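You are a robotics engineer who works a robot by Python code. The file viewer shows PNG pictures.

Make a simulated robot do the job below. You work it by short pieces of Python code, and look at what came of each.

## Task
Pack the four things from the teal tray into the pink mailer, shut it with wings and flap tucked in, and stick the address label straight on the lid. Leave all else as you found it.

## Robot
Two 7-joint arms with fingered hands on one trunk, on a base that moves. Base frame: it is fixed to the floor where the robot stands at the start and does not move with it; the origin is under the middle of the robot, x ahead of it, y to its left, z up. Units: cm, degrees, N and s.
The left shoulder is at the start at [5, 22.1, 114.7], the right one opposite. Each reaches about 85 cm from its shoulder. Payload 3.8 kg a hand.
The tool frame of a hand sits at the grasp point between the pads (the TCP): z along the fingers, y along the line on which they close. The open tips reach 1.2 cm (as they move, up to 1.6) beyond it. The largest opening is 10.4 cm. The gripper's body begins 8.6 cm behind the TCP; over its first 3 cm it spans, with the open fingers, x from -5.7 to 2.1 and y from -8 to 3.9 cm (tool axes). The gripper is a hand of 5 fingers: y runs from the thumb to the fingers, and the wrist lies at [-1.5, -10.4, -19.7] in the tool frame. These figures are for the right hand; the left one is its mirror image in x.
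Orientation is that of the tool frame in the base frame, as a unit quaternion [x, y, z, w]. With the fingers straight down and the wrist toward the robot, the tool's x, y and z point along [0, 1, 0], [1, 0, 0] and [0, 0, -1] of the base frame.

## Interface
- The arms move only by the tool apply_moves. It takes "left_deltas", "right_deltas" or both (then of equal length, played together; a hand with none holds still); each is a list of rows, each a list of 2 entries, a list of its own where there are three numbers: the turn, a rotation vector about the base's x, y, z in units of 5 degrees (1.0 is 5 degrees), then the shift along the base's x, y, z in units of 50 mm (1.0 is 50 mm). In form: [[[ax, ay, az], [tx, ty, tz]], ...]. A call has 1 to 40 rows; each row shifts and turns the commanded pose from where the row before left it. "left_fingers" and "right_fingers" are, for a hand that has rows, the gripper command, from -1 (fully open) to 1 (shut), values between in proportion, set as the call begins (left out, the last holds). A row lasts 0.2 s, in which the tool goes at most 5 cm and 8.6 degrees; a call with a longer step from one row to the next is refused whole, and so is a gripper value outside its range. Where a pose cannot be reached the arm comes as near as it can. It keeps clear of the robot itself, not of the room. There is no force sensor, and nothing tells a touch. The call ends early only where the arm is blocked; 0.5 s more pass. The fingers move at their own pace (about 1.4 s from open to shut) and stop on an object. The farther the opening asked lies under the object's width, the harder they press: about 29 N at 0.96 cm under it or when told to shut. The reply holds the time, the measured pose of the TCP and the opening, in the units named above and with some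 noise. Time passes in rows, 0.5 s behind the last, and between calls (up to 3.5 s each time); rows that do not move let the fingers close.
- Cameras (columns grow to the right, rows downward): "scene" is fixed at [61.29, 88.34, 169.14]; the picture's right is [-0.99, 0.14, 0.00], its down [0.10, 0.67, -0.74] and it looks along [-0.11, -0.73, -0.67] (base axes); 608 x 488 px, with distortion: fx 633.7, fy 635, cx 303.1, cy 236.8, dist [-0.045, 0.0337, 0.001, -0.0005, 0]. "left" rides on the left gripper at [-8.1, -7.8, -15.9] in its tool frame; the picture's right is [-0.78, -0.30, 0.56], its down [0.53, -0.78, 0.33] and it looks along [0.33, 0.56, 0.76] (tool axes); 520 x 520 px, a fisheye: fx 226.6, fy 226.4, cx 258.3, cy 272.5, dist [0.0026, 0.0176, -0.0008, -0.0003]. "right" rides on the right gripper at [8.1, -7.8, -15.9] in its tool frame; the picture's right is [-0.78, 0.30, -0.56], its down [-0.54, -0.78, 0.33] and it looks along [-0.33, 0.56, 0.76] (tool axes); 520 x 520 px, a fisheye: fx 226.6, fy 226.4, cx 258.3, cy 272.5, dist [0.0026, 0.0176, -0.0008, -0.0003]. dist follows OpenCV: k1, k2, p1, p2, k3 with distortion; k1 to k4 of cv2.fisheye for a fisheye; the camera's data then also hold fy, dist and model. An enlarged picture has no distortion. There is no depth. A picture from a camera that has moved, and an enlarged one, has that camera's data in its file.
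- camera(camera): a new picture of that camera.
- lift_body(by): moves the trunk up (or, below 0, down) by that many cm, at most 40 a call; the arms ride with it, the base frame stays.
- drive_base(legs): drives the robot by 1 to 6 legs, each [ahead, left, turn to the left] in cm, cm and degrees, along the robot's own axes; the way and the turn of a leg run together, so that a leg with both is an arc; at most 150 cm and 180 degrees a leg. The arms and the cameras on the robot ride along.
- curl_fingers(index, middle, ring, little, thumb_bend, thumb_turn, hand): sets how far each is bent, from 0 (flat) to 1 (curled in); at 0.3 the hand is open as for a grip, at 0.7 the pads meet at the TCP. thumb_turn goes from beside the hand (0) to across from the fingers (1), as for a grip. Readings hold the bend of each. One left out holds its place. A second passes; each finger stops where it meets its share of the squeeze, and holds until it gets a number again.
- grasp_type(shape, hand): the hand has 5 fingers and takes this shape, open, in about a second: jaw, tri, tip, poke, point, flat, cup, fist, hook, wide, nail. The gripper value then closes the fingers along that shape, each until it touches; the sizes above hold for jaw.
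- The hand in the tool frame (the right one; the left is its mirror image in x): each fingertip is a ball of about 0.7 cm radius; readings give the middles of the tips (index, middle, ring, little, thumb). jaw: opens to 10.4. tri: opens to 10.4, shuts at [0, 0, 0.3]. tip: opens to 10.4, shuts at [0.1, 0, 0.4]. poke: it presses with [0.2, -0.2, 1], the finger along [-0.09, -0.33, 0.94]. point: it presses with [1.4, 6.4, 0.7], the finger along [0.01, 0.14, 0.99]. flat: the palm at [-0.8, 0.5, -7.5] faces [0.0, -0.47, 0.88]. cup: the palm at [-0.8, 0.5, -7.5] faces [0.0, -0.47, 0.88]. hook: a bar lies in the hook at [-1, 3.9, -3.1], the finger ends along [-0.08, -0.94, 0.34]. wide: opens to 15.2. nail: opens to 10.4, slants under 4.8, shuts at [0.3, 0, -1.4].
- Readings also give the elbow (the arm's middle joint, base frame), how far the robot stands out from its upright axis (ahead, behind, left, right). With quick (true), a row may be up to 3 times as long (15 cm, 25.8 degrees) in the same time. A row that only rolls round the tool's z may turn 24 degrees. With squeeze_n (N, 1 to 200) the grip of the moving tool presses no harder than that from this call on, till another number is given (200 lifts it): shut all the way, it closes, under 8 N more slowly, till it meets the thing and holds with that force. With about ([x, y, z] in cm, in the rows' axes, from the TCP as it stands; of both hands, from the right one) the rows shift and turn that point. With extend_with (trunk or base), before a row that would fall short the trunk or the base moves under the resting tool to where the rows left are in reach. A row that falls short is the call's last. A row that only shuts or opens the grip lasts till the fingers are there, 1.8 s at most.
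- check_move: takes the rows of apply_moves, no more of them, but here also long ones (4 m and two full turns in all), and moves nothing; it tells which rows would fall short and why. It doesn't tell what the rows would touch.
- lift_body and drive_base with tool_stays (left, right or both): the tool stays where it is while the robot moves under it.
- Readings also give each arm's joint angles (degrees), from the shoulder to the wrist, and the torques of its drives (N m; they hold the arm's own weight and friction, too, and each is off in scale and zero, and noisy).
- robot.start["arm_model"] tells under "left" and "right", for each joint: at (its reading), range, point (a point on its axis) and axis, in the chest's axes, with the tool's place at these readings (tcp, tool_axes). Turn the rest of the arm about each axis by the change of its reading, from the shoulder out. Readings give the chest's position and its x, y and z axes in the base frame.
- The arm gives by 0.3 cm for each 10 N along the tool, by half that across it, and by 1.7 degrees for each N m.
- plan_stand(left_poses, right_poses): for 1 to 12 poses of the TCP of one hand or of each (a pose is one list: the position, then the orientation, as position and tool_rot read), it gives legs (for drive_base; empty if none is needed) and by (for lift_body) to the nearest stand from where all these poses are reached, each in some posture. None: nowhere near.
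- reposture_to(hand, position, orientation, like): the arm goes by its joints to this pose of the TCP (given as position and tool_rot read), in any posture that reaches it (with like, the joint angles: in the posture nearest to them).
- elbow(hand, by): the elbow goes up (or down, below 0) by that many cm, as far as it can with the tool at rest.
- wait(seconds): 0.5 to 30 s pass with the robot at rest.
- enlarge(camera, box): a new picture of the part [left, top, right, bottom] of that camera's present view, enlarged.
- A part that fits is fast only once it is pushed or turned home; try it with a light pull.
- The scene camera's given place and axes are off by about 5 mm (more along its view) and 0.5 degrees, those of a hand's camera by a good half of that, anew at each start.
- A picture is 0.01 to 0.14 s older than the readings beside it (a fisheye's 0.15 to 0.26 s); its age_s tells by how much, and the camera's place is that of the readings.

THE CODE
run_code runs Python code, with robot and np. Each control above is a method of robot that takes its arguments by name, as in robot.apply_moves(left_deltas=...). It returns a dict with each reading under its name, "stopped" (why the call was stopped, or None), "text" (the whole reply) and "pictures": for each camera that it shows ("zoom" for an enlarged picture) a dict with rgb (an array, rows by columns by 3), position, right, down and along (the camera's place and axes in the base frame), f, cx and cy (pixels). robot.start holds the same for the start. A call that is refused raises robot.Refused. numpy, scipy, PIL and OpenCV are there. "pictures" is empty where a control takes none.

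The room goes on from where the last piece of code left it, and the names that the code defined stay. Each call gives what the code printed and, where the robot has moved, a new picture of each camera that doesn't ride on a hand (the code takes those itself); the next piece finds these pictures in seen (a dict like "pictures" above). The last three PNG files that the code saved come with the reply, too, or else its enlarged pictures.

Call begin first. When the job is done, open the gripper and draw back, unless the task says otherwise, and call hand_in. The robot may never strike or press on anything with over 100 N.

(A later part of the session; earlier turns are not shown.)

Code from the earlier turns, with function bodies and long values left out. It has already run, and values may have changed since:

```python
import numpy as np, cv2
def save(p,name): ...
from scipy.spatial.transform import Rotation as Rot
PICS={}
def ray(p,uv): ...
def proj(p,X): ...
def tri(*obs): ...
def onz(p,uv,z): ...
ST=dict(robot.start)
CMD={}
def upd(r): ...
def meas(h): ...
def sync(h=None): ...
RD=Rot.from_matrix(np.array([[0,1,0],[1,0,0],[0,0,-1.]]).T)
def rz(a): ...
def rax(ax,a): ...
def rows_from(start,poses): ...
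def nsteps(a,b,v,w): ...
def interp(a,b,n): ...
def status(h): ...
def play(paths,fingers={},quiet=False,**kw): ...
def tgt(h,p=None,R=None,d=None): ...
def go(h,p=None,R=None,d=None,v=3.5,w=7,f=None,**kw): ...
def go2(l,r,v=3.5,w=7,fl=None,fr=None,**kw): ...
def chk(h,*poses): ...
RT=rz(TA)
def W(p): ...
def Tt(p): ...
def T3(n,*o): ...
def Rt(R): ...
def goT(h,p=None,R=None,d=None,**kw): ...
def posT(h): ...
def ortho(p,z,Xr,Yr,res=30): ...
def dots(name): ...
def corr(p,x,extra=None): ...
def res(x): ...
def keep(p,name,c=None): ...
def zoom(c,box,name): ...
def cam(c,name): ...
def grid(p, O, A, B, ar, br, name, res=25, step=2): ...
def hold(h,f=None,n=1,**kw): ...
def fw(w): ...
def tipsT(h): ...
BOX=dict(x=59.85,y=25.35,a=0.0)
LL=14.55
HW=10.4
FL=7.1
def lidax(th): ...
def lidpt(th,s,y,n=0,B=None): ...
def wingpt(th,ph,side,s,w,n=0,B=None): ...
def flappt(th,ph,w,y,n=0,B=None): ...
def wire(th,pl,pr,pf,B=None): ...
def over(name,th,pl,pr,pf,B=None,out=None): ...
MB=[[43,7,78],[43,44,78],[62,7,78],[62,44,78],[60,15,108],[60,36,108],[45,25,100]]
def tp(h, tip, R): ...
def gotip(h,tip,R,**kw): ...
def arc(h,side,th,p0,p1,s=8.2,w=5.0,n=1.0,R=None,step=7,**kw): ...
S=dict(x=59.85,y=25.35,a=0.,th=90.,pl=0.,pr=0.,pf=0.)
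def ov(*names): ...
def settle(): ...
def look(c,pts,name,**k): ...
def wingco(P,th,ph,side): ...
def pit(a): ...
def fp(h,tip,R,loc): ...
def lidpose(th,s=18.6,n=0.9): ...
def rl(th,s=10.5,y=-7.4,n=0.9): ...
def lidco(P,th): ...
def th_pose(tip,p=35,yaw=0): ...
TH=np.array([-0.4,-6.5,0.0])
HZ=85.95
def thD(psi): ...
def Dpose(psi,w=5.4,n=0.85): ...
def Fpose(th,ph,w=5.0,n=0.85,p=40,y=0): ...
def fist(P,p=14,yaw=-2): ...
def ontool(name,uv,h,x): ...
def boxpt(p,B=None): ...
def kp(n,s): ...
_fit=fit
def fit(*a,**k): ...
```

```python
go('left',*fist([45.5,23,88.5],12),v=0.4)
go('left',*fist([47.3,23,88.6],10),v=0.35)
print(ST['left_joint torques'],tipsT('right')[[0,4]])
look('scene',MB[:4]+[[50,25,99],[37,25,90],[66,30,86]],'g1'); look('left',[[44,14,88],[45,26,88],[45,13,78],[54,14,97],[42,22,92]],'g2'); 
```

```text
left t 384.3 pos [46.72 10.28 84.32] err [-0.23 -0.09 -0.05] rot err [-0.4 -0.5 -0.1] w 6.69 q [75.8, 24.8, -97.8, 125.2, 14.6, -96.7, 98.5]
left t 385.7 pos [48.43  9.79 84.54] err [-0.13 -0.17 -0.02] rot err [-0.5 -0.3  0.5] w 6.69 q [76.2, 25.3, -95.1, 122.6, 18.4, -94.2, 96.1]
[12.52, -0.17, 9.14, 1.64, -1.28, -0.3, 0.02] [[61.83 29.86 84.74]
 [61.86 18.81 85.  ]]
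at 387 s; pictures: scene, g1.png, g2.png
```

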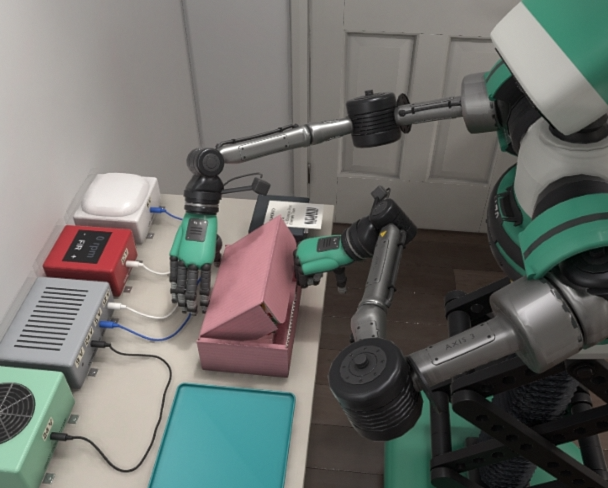

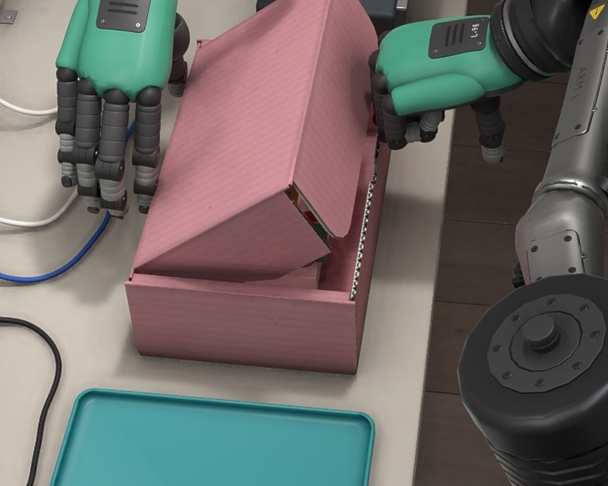

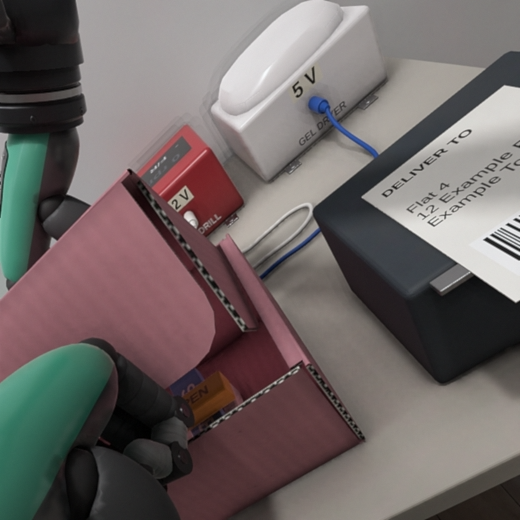

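```python
fit({'g1':{'FLt':(353,302),'FLb':(356,374),'BLt':(125,283),'BLb':(140,355),'lidL':(291,183),'BRt':(198,41),'fL':(342,236),'wL':(330,253)},
     'g2':{'FRt':(312,363),'FRb':(365,439),'BRt':(228,236),'lidR':(130,170),'wR':(246,331)}},free=['x','y','a','b','th','pf','pl','pr'],th=41,pf=104)
print('flap tip',flappt(S['th'],S['pf'],FL,-2), 'wall',boxpt([-15,-2,HZ])); ov('g1','g2')
```

```text
{'x': 60.99, 'y': 25.88, 'a': -0.45, 'th': 40.86, 'pl': 95.65, 'pr': 91.91, 'pf': 103.57, 'b': 0.19} rms 0.06
flap tip [46.7486761  23.99524811 89.20412809] wall [45.99794273 24.00115693 85.99885528]
at 387 s; pictures: g1.png, g2.png
```

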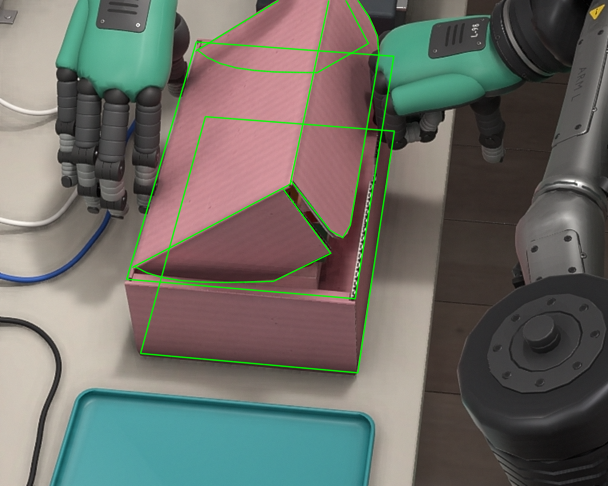

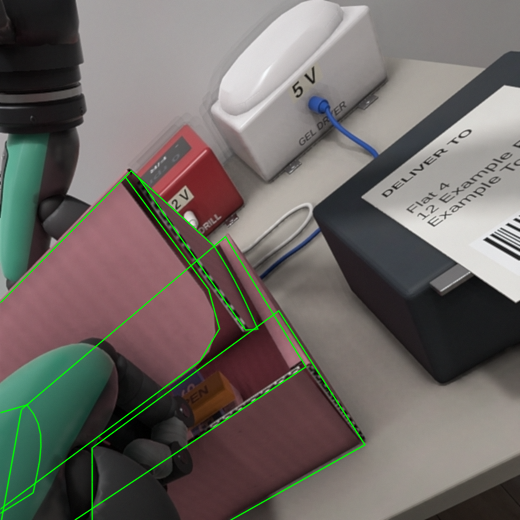

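```python
go('left',*fist([47.9,23,88.6],10),v=0.3)
look('scene',MB[:4]+[[50,25,99],[37,25,90],[66,30,86]],'g3')
go('left',*fist([43,23,88.3],10),v=0.7)
go('left',*fist([39.5,23,88.3],8),v=1.2)
look('scene',MB[:4]+[[50,25,99],[37,25,90],[66,30,86]],'g1'); look('left',[[42,14,88],[42,26,88],[45,13,78],[54,14,97],[42,22,92]],'g2'); 
```

```text
left t 389.8 pos [48.93  9.67 84.54] err [-0.21 -0.14 -0.02] rot err [-0.4 -0.3  0.4] w 6.69 q [76.3, 25.2, -94.7, 121.6, 18.7, -93.5, 95.5]
left t 392.9 pos [44.42 10.9  84.28] err [ 0.03 -0.13  0.02] rot err [-0.5 -0.   0.4] w 6.69 q [74.5, 24.3, -97.5, 128.1, 16.0, -100.0, 99.8]
left t 394.0 pos [40.72 11.87 84.33] err [-0.15 -0.08 -0.03] rot err [-0.4 -0.1  0. ] w 6.69 q [73.1, 23.1, -98.5, 132.4, 16.8, -104.6, 102.0]
at 395 s; pictures: scene, g3.png, g1.png, g2.png
```

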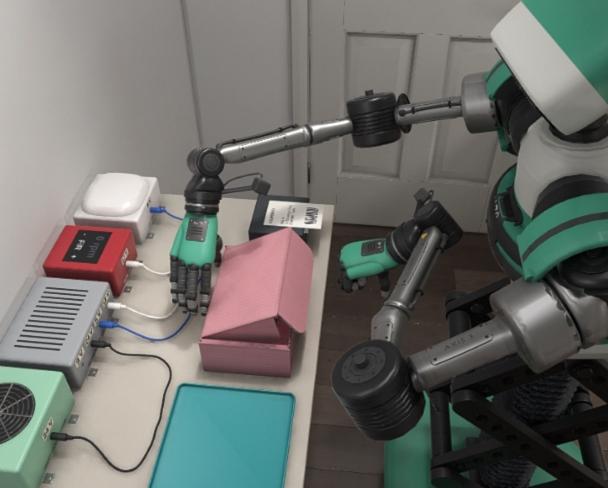

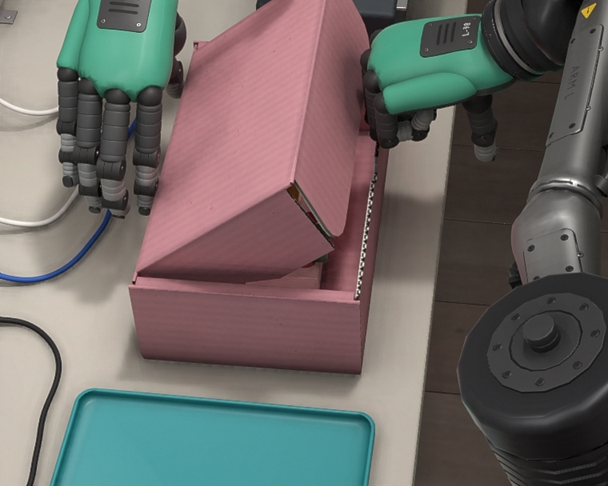

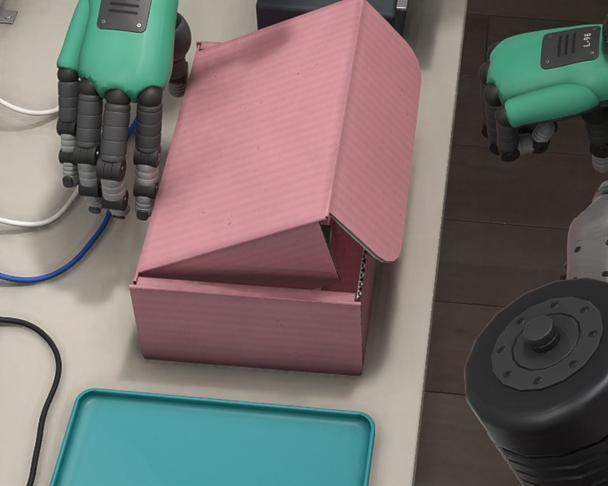

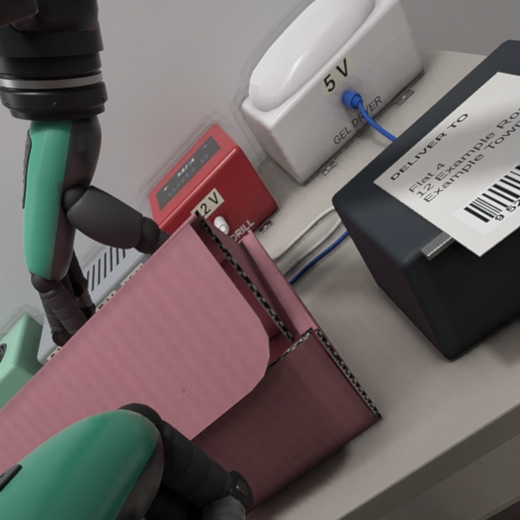

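```python
fit({'g1':{'FLt':(360,303),'FLb':(361,375),'BLt':(131,286),'BLb':(146,358),'lidL':(329,215),'BRt':(197,43),'fL':(394,259),'wL':(338,281),'lidR':(362,-2)},
     'g2':{'FRt':(319,328),'FRb':(382,419),'BRt':(247,232),'lidR':(195,212)}},free=['x','y','a','th','pf'],th=25,pf=75,b=0)
t0,p0=S['th'],S['pf']; print('tip',flappt(t0,p0,FL,0))
way=[th_pose([33,22.5,88],15),th_pose([39.5,24.5,90],30),Fpose(t0,p0,5.0,2.2,37,-0.5)]
P=[Fpose(t,ph,w,0.85,37,-0.5) for t,ph,w in zip(np.linspace(t0,33,14),np.linspace(p0-3,104,14),np.linspace(5.0,4.6,14))]
r=chk('left',*way,*P,Fpose(22,112,4.4,0.85,37,-0.5)); assert 'every row' in r['text']
for w_,v in zip(way,(2,2,1)): go('left',*w_,v=v)
play({'left':P}); print(ST['left_fingertips'][4],tipsT('left')[4],flappt(33,104,4.6,-0.5,0.85))
look('scene',MB[:4]+[[50,25,99],[37,25,90],[66,30,86]],'g1'); look('left',[[42,14,88],[42,26,88],[45,13,78],[54,14,97],[42,22,92]],'g2'); 
```

```text
{'x': 60.81, 'y': 26.17, 'a': 0.6, 'th': 28.31, 'pl': 95.65, 'pr': 91.91, 'pf': 78.65, 'b': 0} rms 0.07
tip [43.47395925 25.98587653 87.38355143]
every row is in reach
left fingertips at the last pose, as now bent (base frame): [[52.6, 12.5, 95.2], [52.8, 14.0, 95.0], [52.7, 15.6, 95.2], [52.7, 16.9, 95.6], [51.5, 13.0, 87.0]]
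left t 395.8 pos [43.79 12.21 89.64] err [ 0.03 -0.13 -0.04] rot err [-0.3  0.2  0.1] w 6.69 q [78.0, 24.1, -94.7, 135.1, 16.9, -109.0, 100.6]
left t 397.1 pos [49.7  12.72 93.14] err [-0.23 -0.09 -0.11] rot err [-0.2  0.1  0.1] w 6.69 q [84.1, 29.2, -99.6, 135.1, 4.4, -105.1, 99.8]
left t 398.2 pos [53.12 12.84 94.45] err [-0.14 -0.12  0.13] rot err [-0.4  0.  -0. ] w 6.69 q [85.4, 31.5, -101.9, 132.8, -3.1, -101.4, 100.0]
left t 401.5 pos [56.18 12.24 93.62] err [-0.18  0.05 -0.09] rot err [-0.3  0.3  0.1] w 6.8 q [85.8, 32.6, -101.6, 127.8, -2.4, -95.3, 100.0]
[-0.33, -6.54, -0.05] [46.06 25.56 89.75] [46.31623225 25.51538197 89.80184544]
at 403 s; pictures: scene, g1.png, g2.png
```

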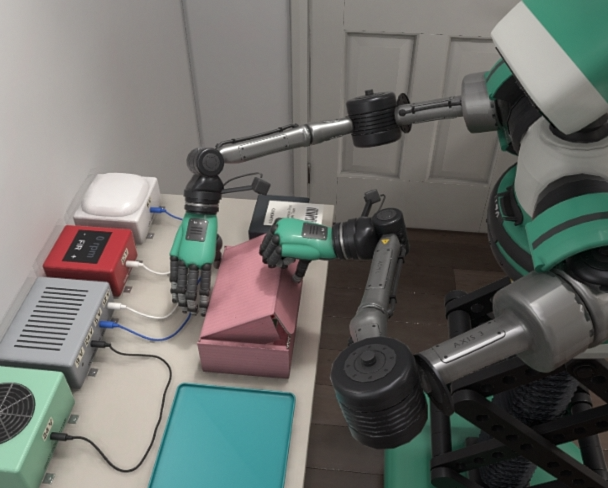

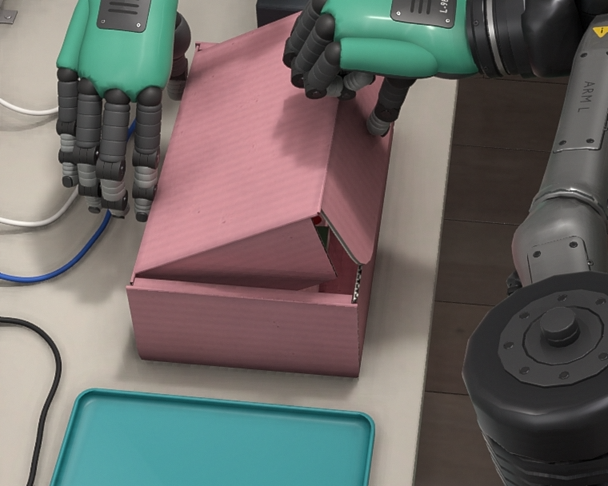

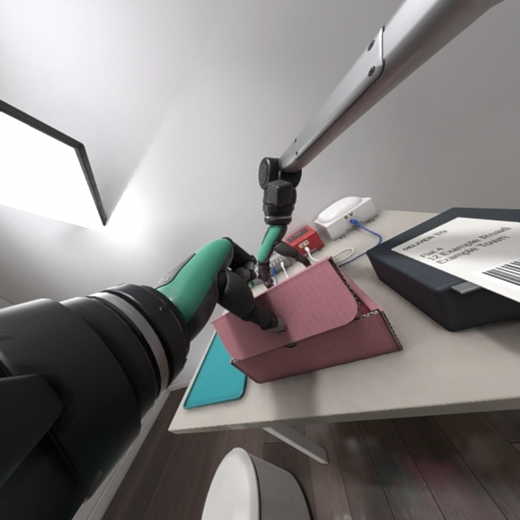

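```python
look('left',[[45,14,86],[46,27,88],[45,13,78],[48,15,94],[52,14,90]],'g2')
look('scene',[[44,38,84],[50,38,94],[44,28,86],[54,38,84]],'g3');
```

```text
at 405 s; pictures: g2.png, g3.png
```

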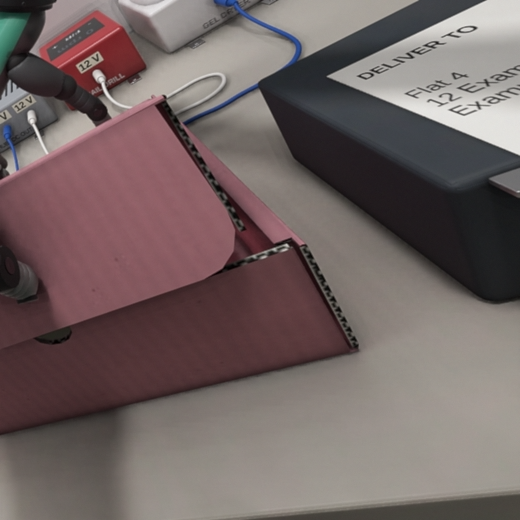

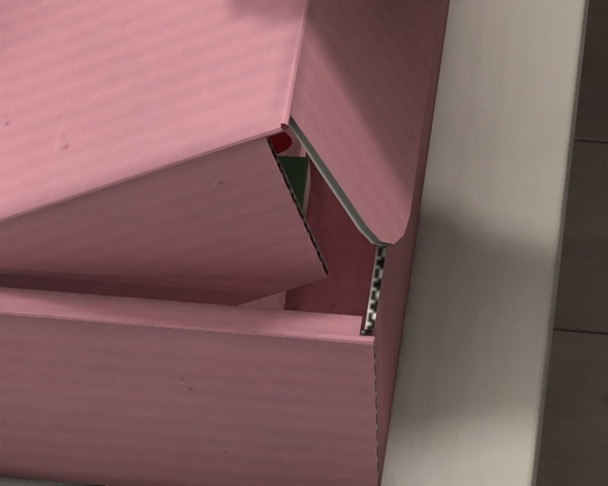

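```python
fit({'g1':{'FLt':(357,305),'FLb':(358,377),'BLt':(127,287),'BLb':(142,359),'lidL':(319,213),'BRt':(196,43),'wL':(335,277)},
     'g3':{'FLt':(374,337),'lidL':(286,126),'fL':(388,243),'wL':(327,274)},
     'g2':{'FRt':(304,244),'FRb':(359,350),'lidR':(163,96),'fR':(232,252)}},free=['x','y','a','b','th','pf'],th=30,pf=95)
print('flap tip',flappt(S['th'],S['pf'],FL,0), 'wall',boxpt([-15,0,HZ]))
goT('left',d=[0.05,0,0.9],v=0.2)
look('left',[[45,14,86],[46,27,88],[45,13,78],[48,15,94],[52,14,90]],'g1')
goT('left',d=[0.9,0,0.1],v=0.2)
look('left',[[45,14,86],[46,27,88],[45,13,78],[48,15,94],[52,14,90]],'g2')
look('scene',[[44,38,84],[50,38,94],[44,28,86],[54,38,84]],'g3');
```

```text
{'x': 60.95, 'y': 26.17, 'a': 0.12, 'th': 30.57, 'pl': 95.65, 'pr': 91.91, 'pf': 96.44, 'b': -0.05} rms 0.06
flap tip [45.50671406 26.13894711 86.85613251] wall [45.9378274  26.13985861 85.93660855]
left t 408.7 pos [56.31 12.29 94.51] err [-0.09  0.11 -0.1 ] rot err [-0.3  0.2 -0.1] w 6.8 q [86.4, 32.8, -100.5, 128.3, -1.4, -95.5, 99.1]
left t 411.2 pos [57.05 11.94 94.78] err [-0.23 -0.02  0.07] rot err [-0.2  0.3 -0.1] w 6.78 q [87.8, 32.7, -100.7, 127.2, 0.1, -94.1, 99.4]
at 412 s; pictures: scene, g1.png, g2.png, g3.png
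```

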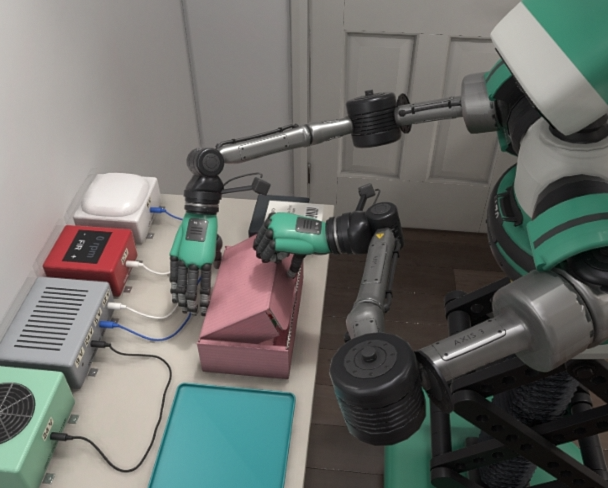

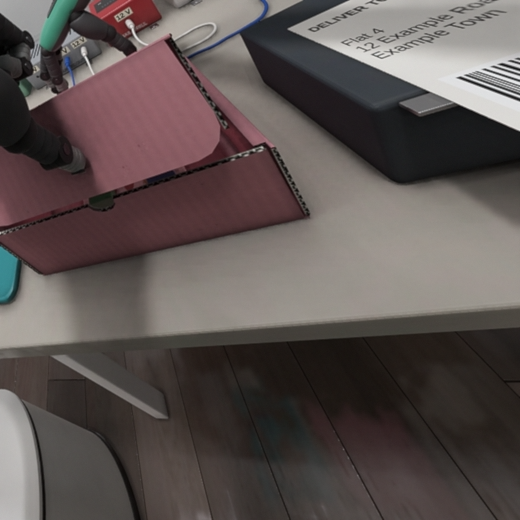

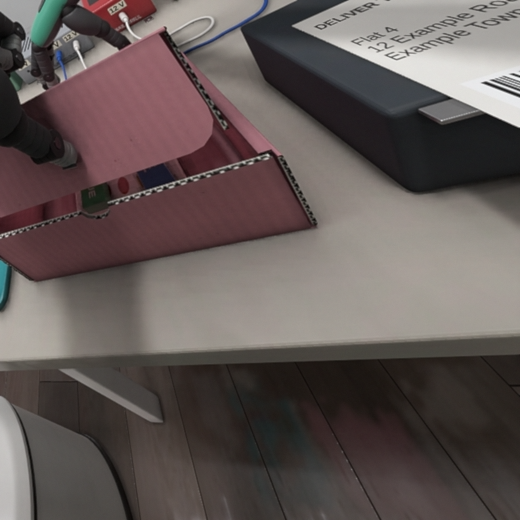

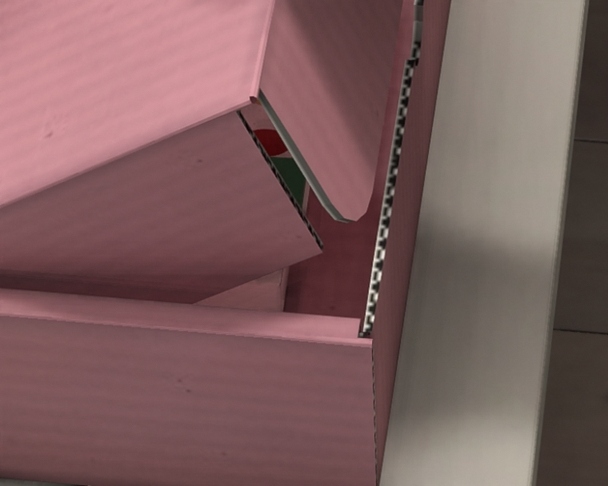

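```python
fit({'g3':{'FLt':(372,339),'lidL':(256,99),'fL':(352,220),'wL':(322,250)},
     'g2':{'FRt':(282,153),'FRb':(318,226),'lidR':(163,28),'fR':(210,138)}},free=['x','y','a','th','pf'],th=35,pf=105,b=0)
Hc=boxpt([0,0,HZ]); tipf=flappt(S['th'],S['pf'],FL,0); print('tip',tipf,'r',np.linalg.norm(tipf-Hc))
cur=Tt(CMD['left'][0]+CMD['left'][1].apply(TH)); rel=cur-Hc; r0=np.hypot(rel[0],rel[2]); a0=np.degrees(np.arctan2(rel[2],-rel[0])); print(cur,r0,a0)
rt=np.linalg.norm(tipf-Hc); dr=np.clip(13.9-rt,-0.5,0)*0.65; print('dr',dr)
def arcp(a,r): return th_pose([Hc[0]-r*np.cos(np.radians(a)),cur[1],Hc[2]+r*np.sin(np.radians(a))],37)
play({'left':[arcp(a0,r0+dr)]+[arcp(a,r0+dr) for a in np.linspace(a0-1,4.2,14)]})
print(tipsT('left')[4])
look('left',[[45,14,86],[46,27,88],[45,13,78],[48,15,94],[52,14,90]],'g2')
look('scene',[[44,38,84],[50,38,94],[44,28,86],[54,38,84]],'g3'); look('scene',MB[:4]+[[50,25,99],[37,25,90],[66,30,86]],'g1');
```

```text
{'x': 61.05, 'y': 26.33, 'a': 0.44, 'th': 35.55, 'pl': 95.65, 'pr': 91.91, 'pf': 103.33, 'b': 0} rms 0.09
tip [46.52764989 26.21602223 87.83702925] r 14.645098959334176
[47.27 25.52 90.8 ] 14.608812722138964 19.38968923236064
dr -0.325
left t 417.8 pos [56.59 12.14 90.91] err [-0.24  0.06  0.  ] rot err [-0.2  0.3 -0.1] w 6.8 q [84.5, 31.8, -104.8, 124.9, -5.2, -93.5, 102.7]
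[46.47 25.58 87.04]
at 420 s; pictures: scene, g2.png, g3.png, g1.png
```

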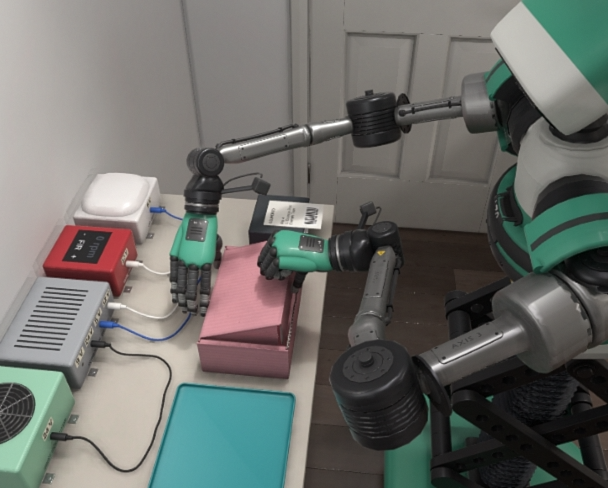

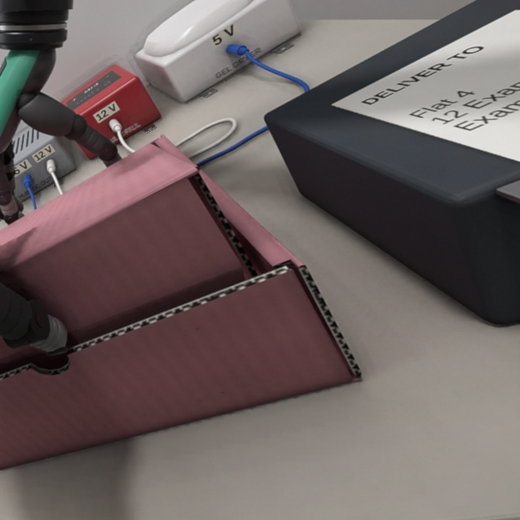

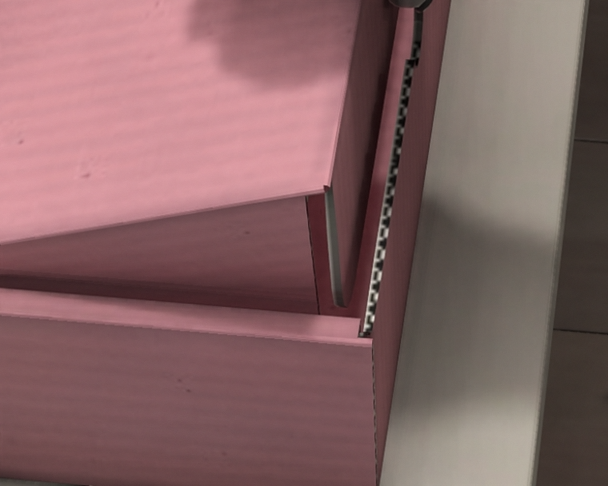

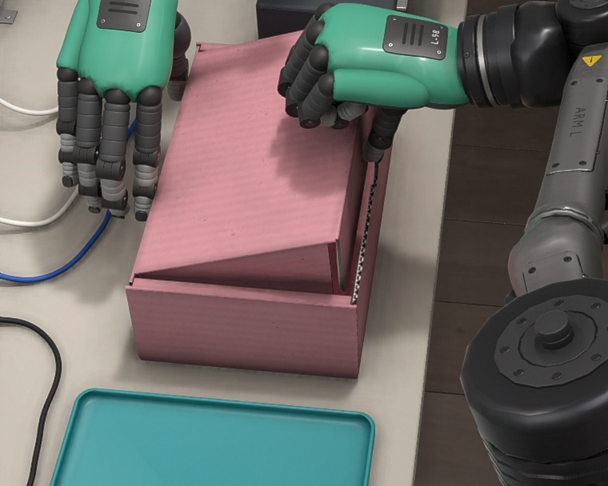

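```python
goT('left',d=[-2.2,0,0],v=0.5)
look('scene',[[44,38,84],[50,38,94],[44,28,86],[54,38,84]],'g1')
go('left',*th_pose([43.5,25.8,94.5],25),v=2)
go('left',*th_pose(lidpt(22,13,0,3),18),v=1.5)
play({'left':[th_pose(lidpt(t,13,0,0.9),18) for t in np.linspace(26,8,9)]})
print(tipsT('left')[4],ST['left_joint torques'])
look('left',[[45,14,86],[46,27,88],[45,13,78],[48,15,90],[58,14,88]],'g2')
look('scene',MB[:4]+[[50,25,92],[40,25,90],[66,30,86]],'g3');
```

```text
left t 422.9 pos [54.66 12.64 90.85] err [-0.04  0.01 -0.06] rot err [-0.4 -0.1  0.1] w 6.7 q [83.2, 31.6, -105.4, 127.9, -7.1, -97.2, 102.8]
left t 425.2 pos [54.23 13.09 97.25] err [-0.15  0.09  0.  ] rot err [-0.3  0.3 -0.2] w 6.7 q [89.4, 34.4, -90.5, 131.5, 19.3, -96.7, 93.2]
left t 426.6 pos [61.07 11.51 95.4 ] err [-0.11 -0.19 -0.21] rot err [-0.3  0.2  0.2] w 6.7 q [89.1, 33.2, -87.4, 115.8, 27.7, -84.7, 85.2]
left t 428.8 pos [59.33 12.02 90.51] err [-0.09 -0.12 -0.15] rot err [-0.4  0.3  0.1] w 6.69 q [85.2, 33.8, -92.0, 117.8, 21.1, -84.1, 90.1]
[48.41 26.17 88.63] [12.87, -0.74, 8.98, 1.87, -0.78, -0.05, -0.01]
at 430 s; pictures: scene, g1.png, g2.png, g3.png
```

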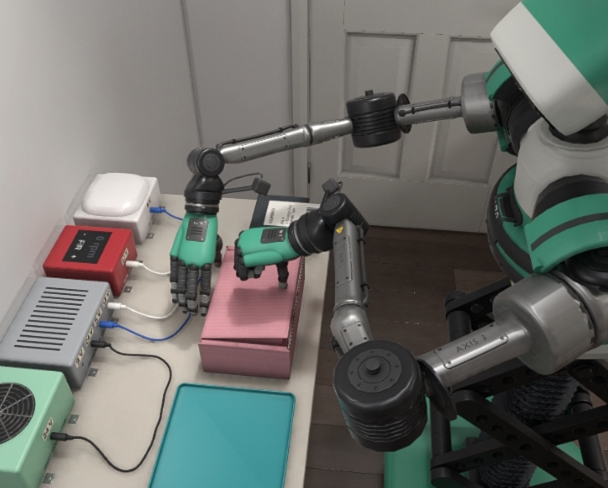

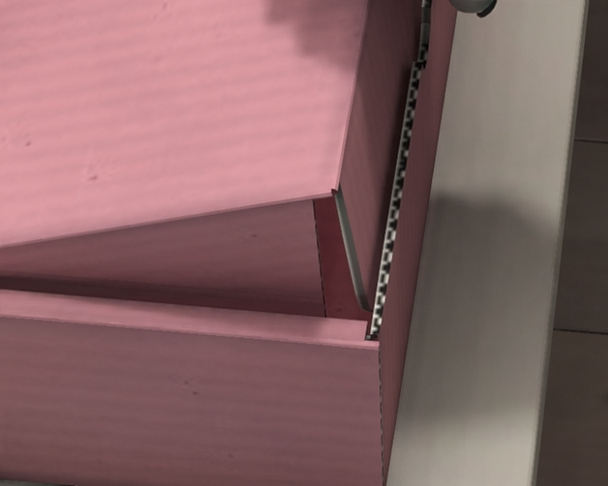

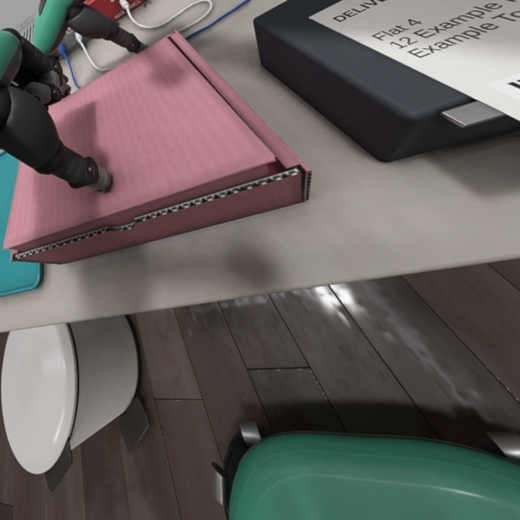

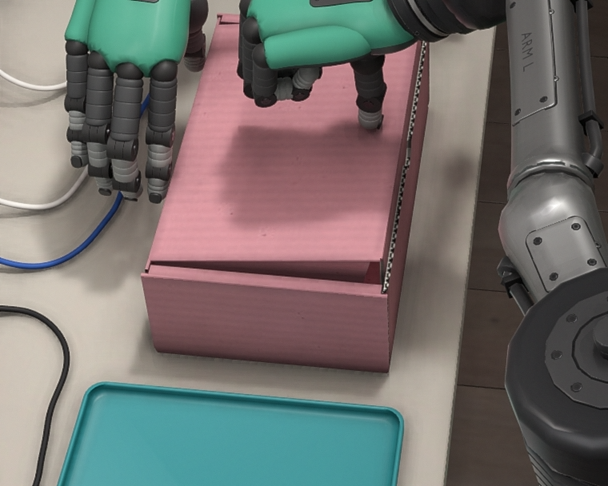

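```python
goT('right',d=[1.5,0,0],v=1); goT('right',[63.5,22,93],v=2); goT('right',[58,2,98],rz(70)*RD)
play({'left':[th_pose(lidpt(t,13,0,0.9),18) for t in np.linspace(7,0,7)]})
print(tipsT('left')[4],ST['left_joint torques'])
goT('left',d=[0,0,-0.4],v=0.15); print(tipsT('left')[4],ST['left_joint torques'])
look('scene',MB[:4]+[[50,25,92],[40,25,90],[62,30,86]],'g1')
goT('left',d=[0,0,1.5],v=0.4); goT('left',d=[0,0,4],v=1.5)
upd(robot.wait(seconds=3))
look('left',[[45,14,86],[46,36,88],[45,13,78],[48,15,90],[60,14,88]],'g2')
look('scene',MB[:4]+[[50,25,92],[40,25,90],[62,30,86]],'g3');
```

```text
right t 433.0 pos [67.71  7.91 85.28] err [ 0.2   0.06 -0.02] rot err [-0.3 -0.2  0. ] w 9.73 q [78.0, 10.6, -64.0, 46.7, 92.2, -71.6, -61.2]
right t 434.7 pos [67.17  5.55 93.07] err [0.18 0.15 0.07] rot err [-0.3 -0.2  0. ] w 9.73 q [83.4, 15.5, -62.2, 52.8, 94.4, -78.2, -56.6]
right t 436.6 pos [ 56.63 -12.59  98.08] err [-0.02 -0.    0.08] rot err [-0.3 -0.2  0.2] w 9.73 q [77.3, 52.4, -54.5, 84.3, 100.3, -79.7, -43.5]
left t 438.4 pos [58.93 12.16 88.76] err [-0.24 -0.04 -0.1 ] rot err [-0.3  0.3  0.2] w 6.68 q [83.2, 33.6, -93.2, 117.3, 18.5, -83.4, 91.2]
[48.02 26.1  86.88] [12.3, -0.39, 8.89, 1.57, -0.94, -0.07, -0.08]
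left t 439.2 pos [59.11 12.16 88.49] err [-0.06 -0.04  0.03] rot err [-0.3  0.3  0.2] w 6.69 q [82.9, 33.5, -93.4, 117.1, 18.1, -83.2, 91.3]
[48.11 26.26 86.5 ] [12.25, -0.13, 8.78, 1.05, -0.93, -0.08, 0.01]
left t 441.4 pos [59.11 12.19 89.96] err [-0.06 -0.01  0.  ] rot err [-0.4  0.1  0.1] w 6.69 q [84.8, 33.9, -93.1, 118.0, 20.1, -83.8, 91.0]
left t 442.5 pos [58.95 12.11 93.97] err [-0.22 -0.09  0.01] rot err [-0.2  0.2  0.2] w 6.69 q [87.5, 34.2, -88.8, 119.9, 25.1, -86.8, 87.9]
at 447 s; pictures: scene, g1.png, g2.png, g3.png
```

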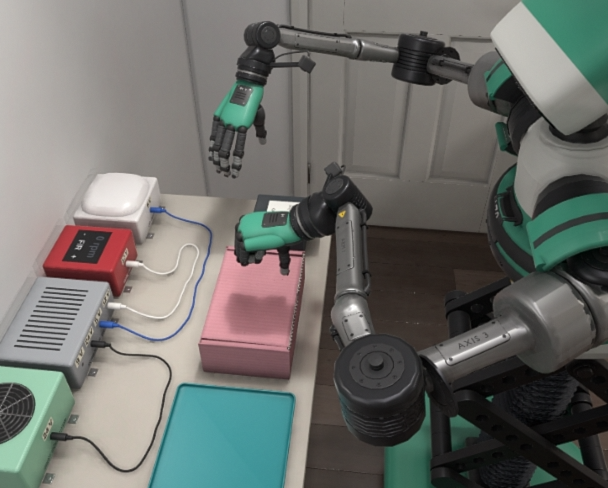

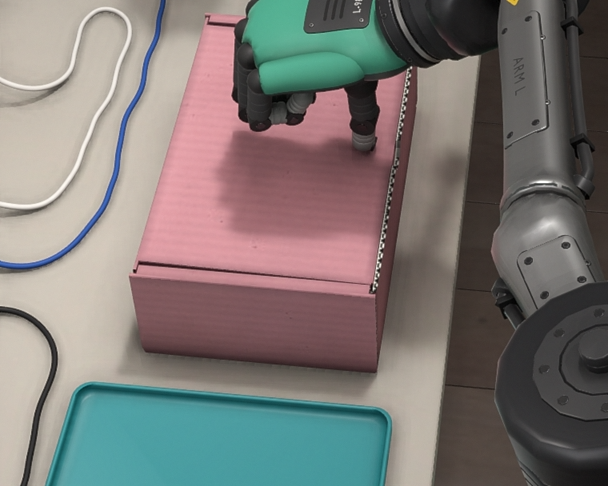

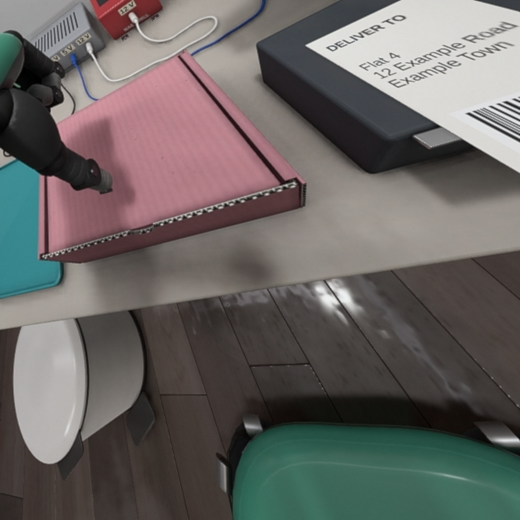

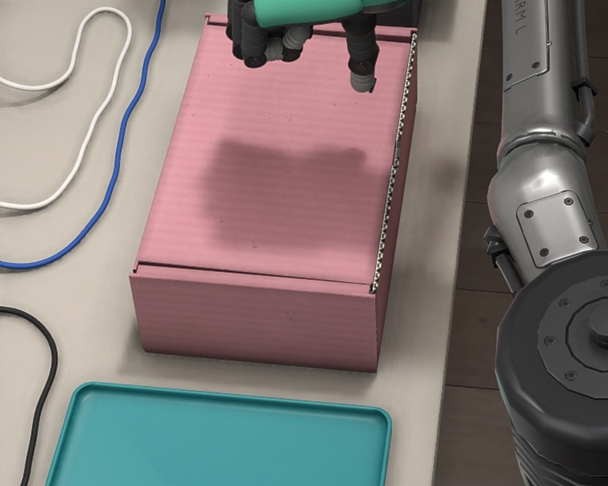

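```python
goT('left',[54,36,99],rz(-30)*RD); goT('left',[54,50,99],rz(-50)*RD)
r=upd(robot.elbow(hand='left',by=-20)); print(ST['left_elbow'])
upd(robot.grasp_type(shape='jaw',hand='left'))
goT('right',[54,0,100],rz(20)*RD)
r=upd(robot.drive_base(legs=[[-10,0,0]])); print(r['stopped'],ST['robot x, y, heading'])
upd(robot.wait(seconds=1))
def sync_avg(n=4):
    A={h:[] for h in ['left','right']}
    for i in range(n):
        upd(robot.wait(seconds=0.5))
        for h in A: A[h].append(meas(h))
    for h in A: CMD[h]=(np.mean([a[0] for a in A[h]],0),Rot.concatenate([a[1] for a in A[h]]).mean())
sync_avg(); print(posT('left'),posT('right'))
upd(robot.grasp_type(shape='tri',hand='right'))
RP=pit(80)*RD
r=chk('right',(W([40,0,98]),RT*pit(30)*RD),(W([37,3.5,90]),RT*pit(70)*RD),(W([37,3.5,85.7]),RT*RP),(W([44.3,3.5,85.7]),RT*RP),(W([43,3.5,94]),RT*RP),(W([46,26,94]),RT*RP),(W([48.3,26,88.5]),RT*pit(70)*RD),(W([42,26,88.5]),RT*pit(70)*RD))
cam('right','g2'); look('scene',[[42,-4,78],[42,38,78],[62,-4,86],[62,38,78]],'g1');
```

```text
left t 450.2 pos [61.13 21.41 98.76] err [-0.16  0.08 -0.24] rot err [-0.5  0.   0.4] w 6.69 q [95.0, 55.6, -79.9, 114.7, 72.5, -65.2, 32.8]
left t 451.5 pos [64.68 34.76 98.99] err [-0.12 -0.13 -0.01] rot err [-0.5  0.2  0.4] w 6.69 q [90.3, 72.2, -74.5, 104.1, 102.0, -63.1, -19.7]
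[39.54, 48.79, 94.46]
right t 457.2 pos [ 52.43 -13.44  99.82] err [ 0.15  0.08 -0.18] rot err [-0.1  0.1 -0.1] w 9.73 q [74.3, 68.7, -54.5, 114.1, 73.5, -71.0, 22.7]
None [-1.41, 25.73, -14.9]
[44.   49.85 98.85] [44.29  0.2  99.75]
right hand would fall short: row 1, 2, 3 (row 1: joint 4 at its end (1 is at the shoulder); short by 0.3 cm and 1.0 degrees; another posture of the arm reaches the last pose; with extend_with the robot looks for a place from which the rows are in reach)
right fingertips at the last pose, as now bent (base frame): [[49.5, 14.9, 94.0], [49.2, 13.1, 94.0], [41.3, 13.5, 89.8], [40.5, 12.6, 89.9], [45.4, 15.1, 83.0]]
at 465 s; pictures: scene, g2.png, g1.png
```

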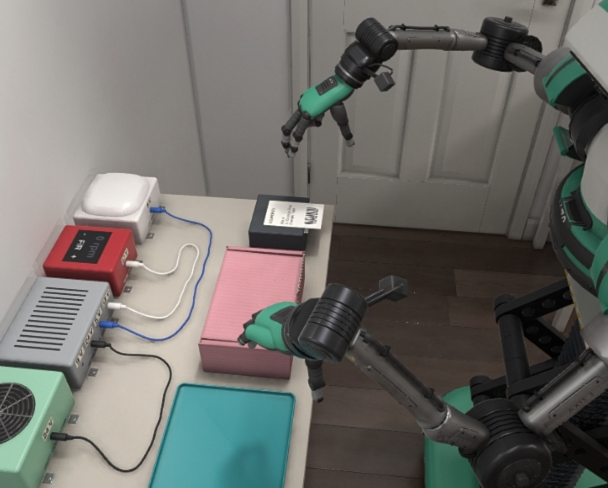

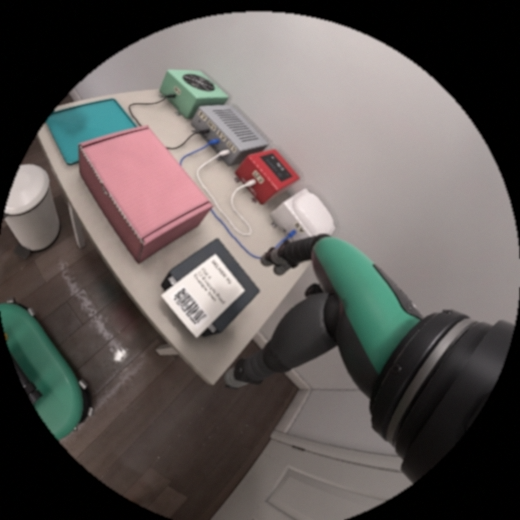

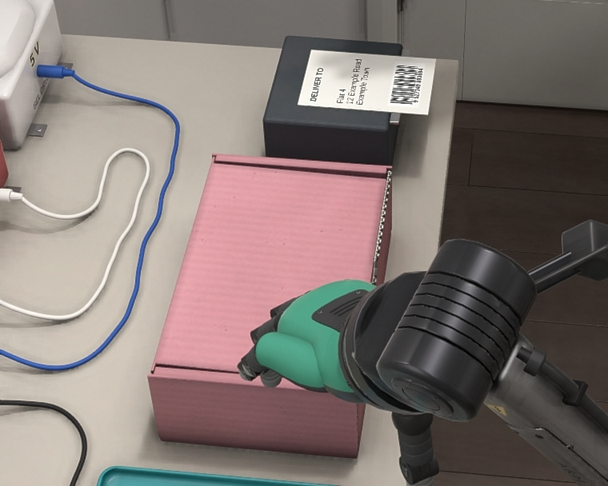

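```python
way=[([47,0,97],pit(25)*RD),([44,2,93.5],pit(55)*RD),([40,3.5,91],pit(70)*RD),([39,3.5,85.8],RP)]
r=chk('right',*[(W(p),RT*R) for p,R in way],(W([44.3,3.5,85.7]),RT*RP),(W([43,3.5,93]),RT*RP),(W([46,26,93]),RT*RP),(W([48.3,26,88.5]),RT*pit(70)*RD),(W([42,26,88.5]),RT*pit(70)*RD))
if 'every row' in r['text']:
    goT('left',[46,58,97],rz(-55)*RD)
    hold('right',fw(3.0),squeeze_n=8)
    for p,R in way: goT('right',p,R,v=2.5,w=6)
    print(tipsT('right'),ST['right_elbow'])
    look('right',[[42,-2,85.6],[42,9,85.6],[55,-2,85.6],[55,9,85.6],[38,3,89],[38,3,82]],'g2'); look('scene',[[32,-4,78],[32,10,78],[58,-4,86],[58,10,86],[36,3,94]],'g1'); cam('left','g3')
```

```text
every row is in reach
right fingertips at the last pose, as now bent (base frame): [[49.5, 14.9, 94.0], [49.2, 13.1, 94.0], [41.2, 13.5, 89.8], [40.3, 12.6, 89.9], [45.4, 15.1, 83.0]]
left t 467.7 pos [58.93 44.77 97.14] err [-0.13  0.13  0.14] rot err [ 0.  -0.2  0. ] w 9.66 q [45.8, 39.2, 0.8, 89.4, 69.1, -102.8, -42.3]
right t 469.6 pos [ 42.93 -10.9   99.75] err [0. 0. 0.] rot err [-0.  0. -0.] w 3.0 q [74.3, 68.7, -54.5, 114.1, 73.7, -71.0, 22.4]
right t 471.3 pos [ 45.52 -11.71  97.21] err [0.02 0.06 0.21] rot err [-0.  -0.1 -0.1] w 2.94 q [59.8, 74.5, -57.1, 128.4, 25.6, -57.4, 66.5]
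right t 473.1 pos [43.04 -8.97 93.54] err [-0.06  0.11  0.04] rot err [ 0.2 -0.1 -0.1] w 2.94 q [36.3, 73.9, -63.7, 131.7, -45.7, -59.9, 108.2]
right t 474.9 pos [39.67 -6.68 91.19] err [ 0.07 -0.05  0.19] rot err [ 0.1 -0.   0. ] w 2.94 q [29.8, 68.2, -72.6, 125.7, -75.6, -73.3, 120.3]
right t 476.0 pos [38.71 -6.41 86.08] err [ 0.08 -0.03  0.28] rot err [ 0.1 -0.4  0. ] w 2.94 q [26.2, 58.3, -75.9, 108.4, -92.8, -82.4, 131.0]
[[39.81  4.41 88.17]
 [39.88  2.53 88.13]
 [33.62  0.98 86.3 ]
 [32.84 -0.13 86.23]
 [38.95  3.5  83.75]] [-2.01, -20.78, 98.29]
at 478 s; pictures: scene, g2.png, g1.png, g3.png
```

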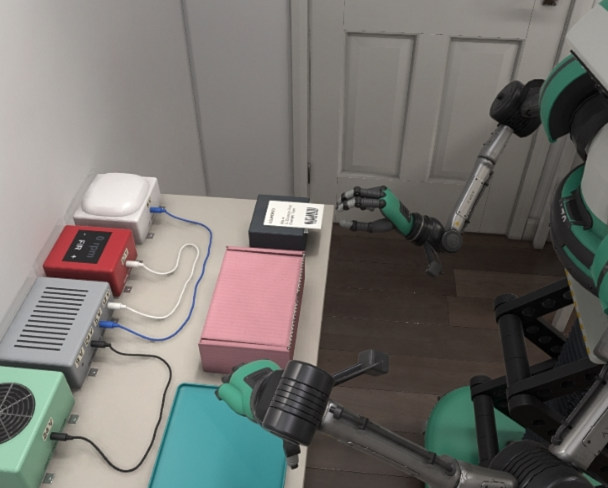

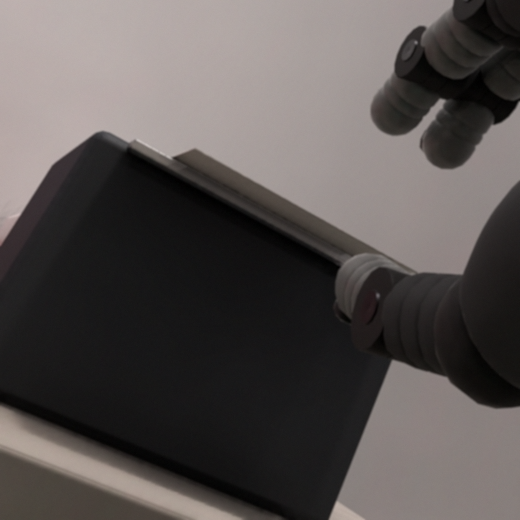

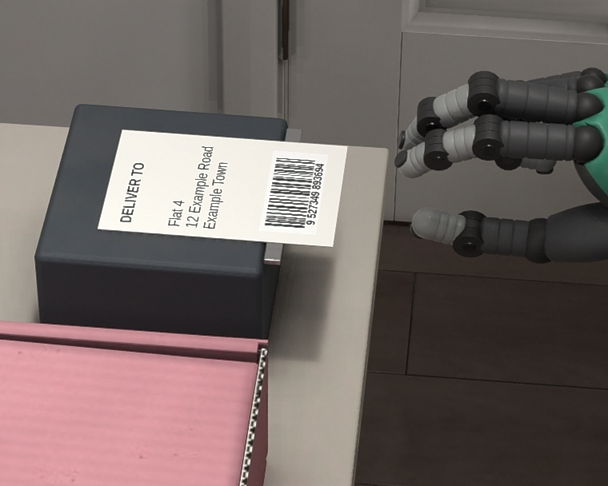

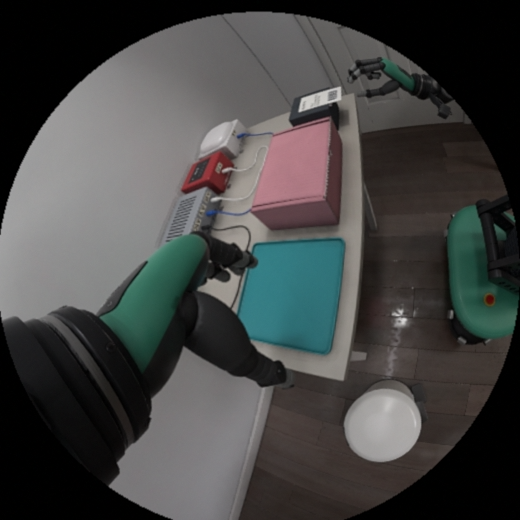

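```python
T3('label NL',('g2',(195,148)),('g1',(333,247)))
T3('bar L',('g2',(135,139)),('g1',(280,260)))
T3('index',('g2',(393,112)),('g1',(408,165)))
print(tipsT('right')[[0,1,4]], proj(PICS['g2'],W(tipsT('right')[[0,1,4]])).round(), proj(PICS['g1'],W(tipsT('right')[[0,1,4]])).round())
print([Tt(onz('g1',uv,85.6)) for uv in [(98,229),(121,130),(347,146),(333,247)]])
```

```text
label NL T [43.17  7.4  85.38] [0.1, 0.1]
bar L T [45.64  8.54 85.3 ] [0.12, 0.12]
index T [39.88  4.   88.  ] [0.08, 0.08]
[[39.82  4.45 88.14]
 [39.88  2.57 88.1 ]
 [38.94  3.53 83.72]] [[385.  97.]
 [439. 135.]
 [359. 275.]] [[408. 170.]
 [409. 146.]
 [423. 227.]]
[array([54.57,  7.33, 85.6 ]), array([54.53, -0.28, 85.6 ]), array([43.06, -0.15, 85.6 ]), array([43.14,  7.5 , 85.6 ])]
at 478 s; pictures: none, as the robot has not moved
```

```python
RP=pit(87)*RD
goT('right',[40.5,3.65,85.45],RP,v=1)
goT('right',[44.0,3.65,85.45],RP,v=0.8)
print(tipsT('right')[[0,1,4]])
look('right',[[42,-2,85.6],[42,9,85.6],[47,-2,85.6],[47,9,85.6],[42,3,89],[42,3,82]],'g3')
hold('right',1.0,n=1,squeeze_n=8); hold('right',n=5); print(ST['right_fingertips'],tipsT('right')[[0,1,4]])
look('right',[[42,-2,85.6],[42,9,85.6],[47,-2,85.6],[47,9,85.6],[42,3,89],[42,3,82]],'g2'); look('scene',[[36,-4,78],[36,10,78],[58,-4,86],[58,10,86],[40,3,94]],'g1');
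```

```text
right t 480.3 pos [40.06 -6.61 85.74] err [-0.06 -0.    0.29] rot err [ 0.1 -0.  -0.1] w 2.94 q [27.7, 52.6, -75.7, 99.0, -98.3, -85.7, 135.3]
right t 481.8 pos [43.5  -7.61 85.54] err [-0.01 -0.13  0.09] rot err [ 0.1  0.1 -0.1] w 2.94 q [30.6, 49.6, -74.2, 93.7, -97.1, -82.4, 137.6]
[[44.51  4.45 87.7 ]
 [44.58  2.57 87.67]
 [44.15  3.53 83.21]]
right t 484.3 pos [43.41 -7.68 85.53] err [-0.1  -0.2   0.08] rot err [ 0.1 -0.   0. ] w 0.02 q [30.6, 49.6, -74.2, 93.8, -97.1, -82.4, 137.6]
right t 485.8 pos [43.46 -7.67 85.53] err [-0.05 -0.19  0.08] rot err [ 0.2  0.2 -0. ] w 0.02 q [30.6, 49.6, -74.2, 93.8, -97.1, -82.4, 137.6]
[[0.87, 0.46, 0.51], [-0.86, 0.52, 0.26], [-2.46, -0.59, -6.46], [-3.72, -0.73, -7.03], [0.07, -0.73, 0.28]] [[44.53  4.32 85.96]
 [44.28  2.59 86.03]
 [44.24  3.53 84.79]]
at 487 s; pictures: scene, g3.png, g2.png, g1.png
```

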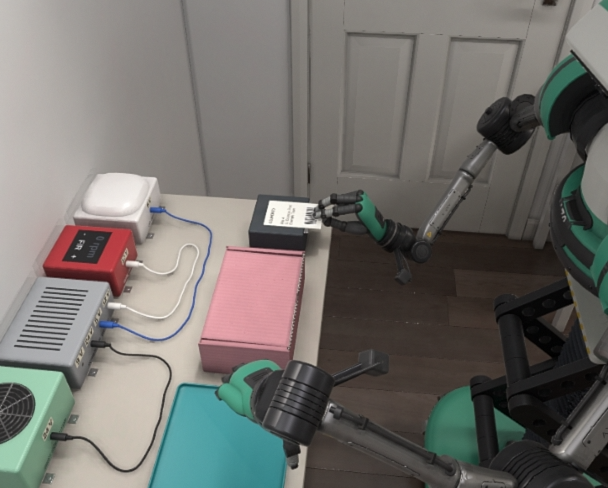

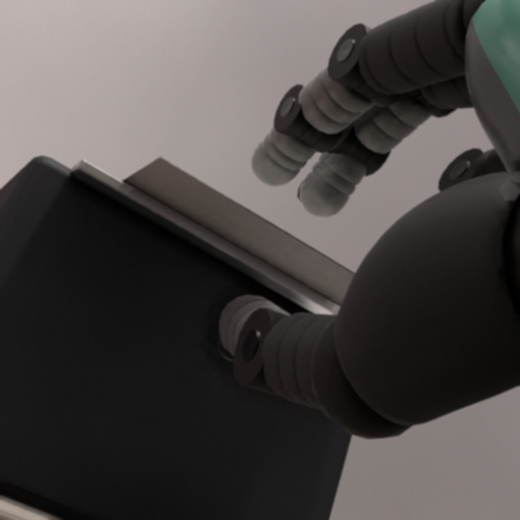

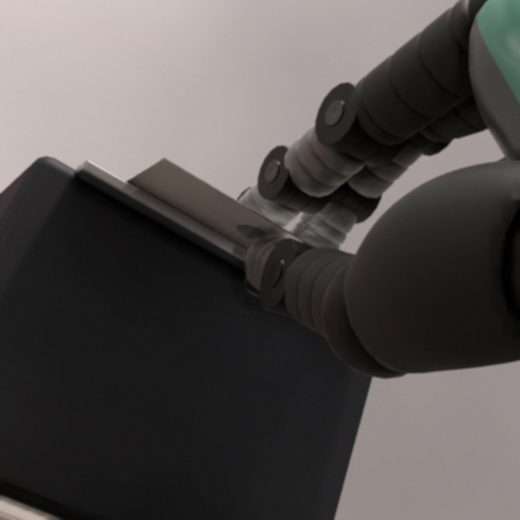

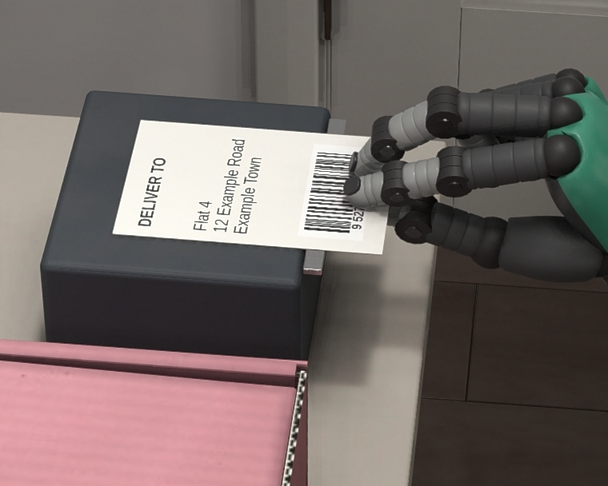

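```python
goT('right',[44.3,3.65,87.5],pit(77)*RD,v=0.3,w=2)
print(ST['right_fingertips'])
look('right',[[42,-2,85.6],[42,9,85.6],[55,-2,85.6],[55,9,85.6],[42,3,91],[42,3,83]],'g2'); look('scene',[[36,-4,78],[36,10,78],[58,-4,86],[58,10,86],[40,3,94]],'g1'); look('left',[[40,0,84],[58,0,84],[58,8,90],[40,8,92]],'g3');
```

```text
right t 490.8 pos [43.76 -7.52 87.65] err [-0.04  0.04  0.15] rot err [-0.2 -0.2  0. ] w 0.02 q [30.5, 56.7, -71.7, 107.1, -86.1, -73.4, 129.2]
[[0.83, 0.32, 0.44], [-0.86, 0.52, 0.26], [-2.61, -0.41, -6.52], [-3.63, -0.55, -7.05], [-0.11, -0.65, 0.35]]
at 493 s; pictures: scene, g2.png, g1.png, g3.png
```

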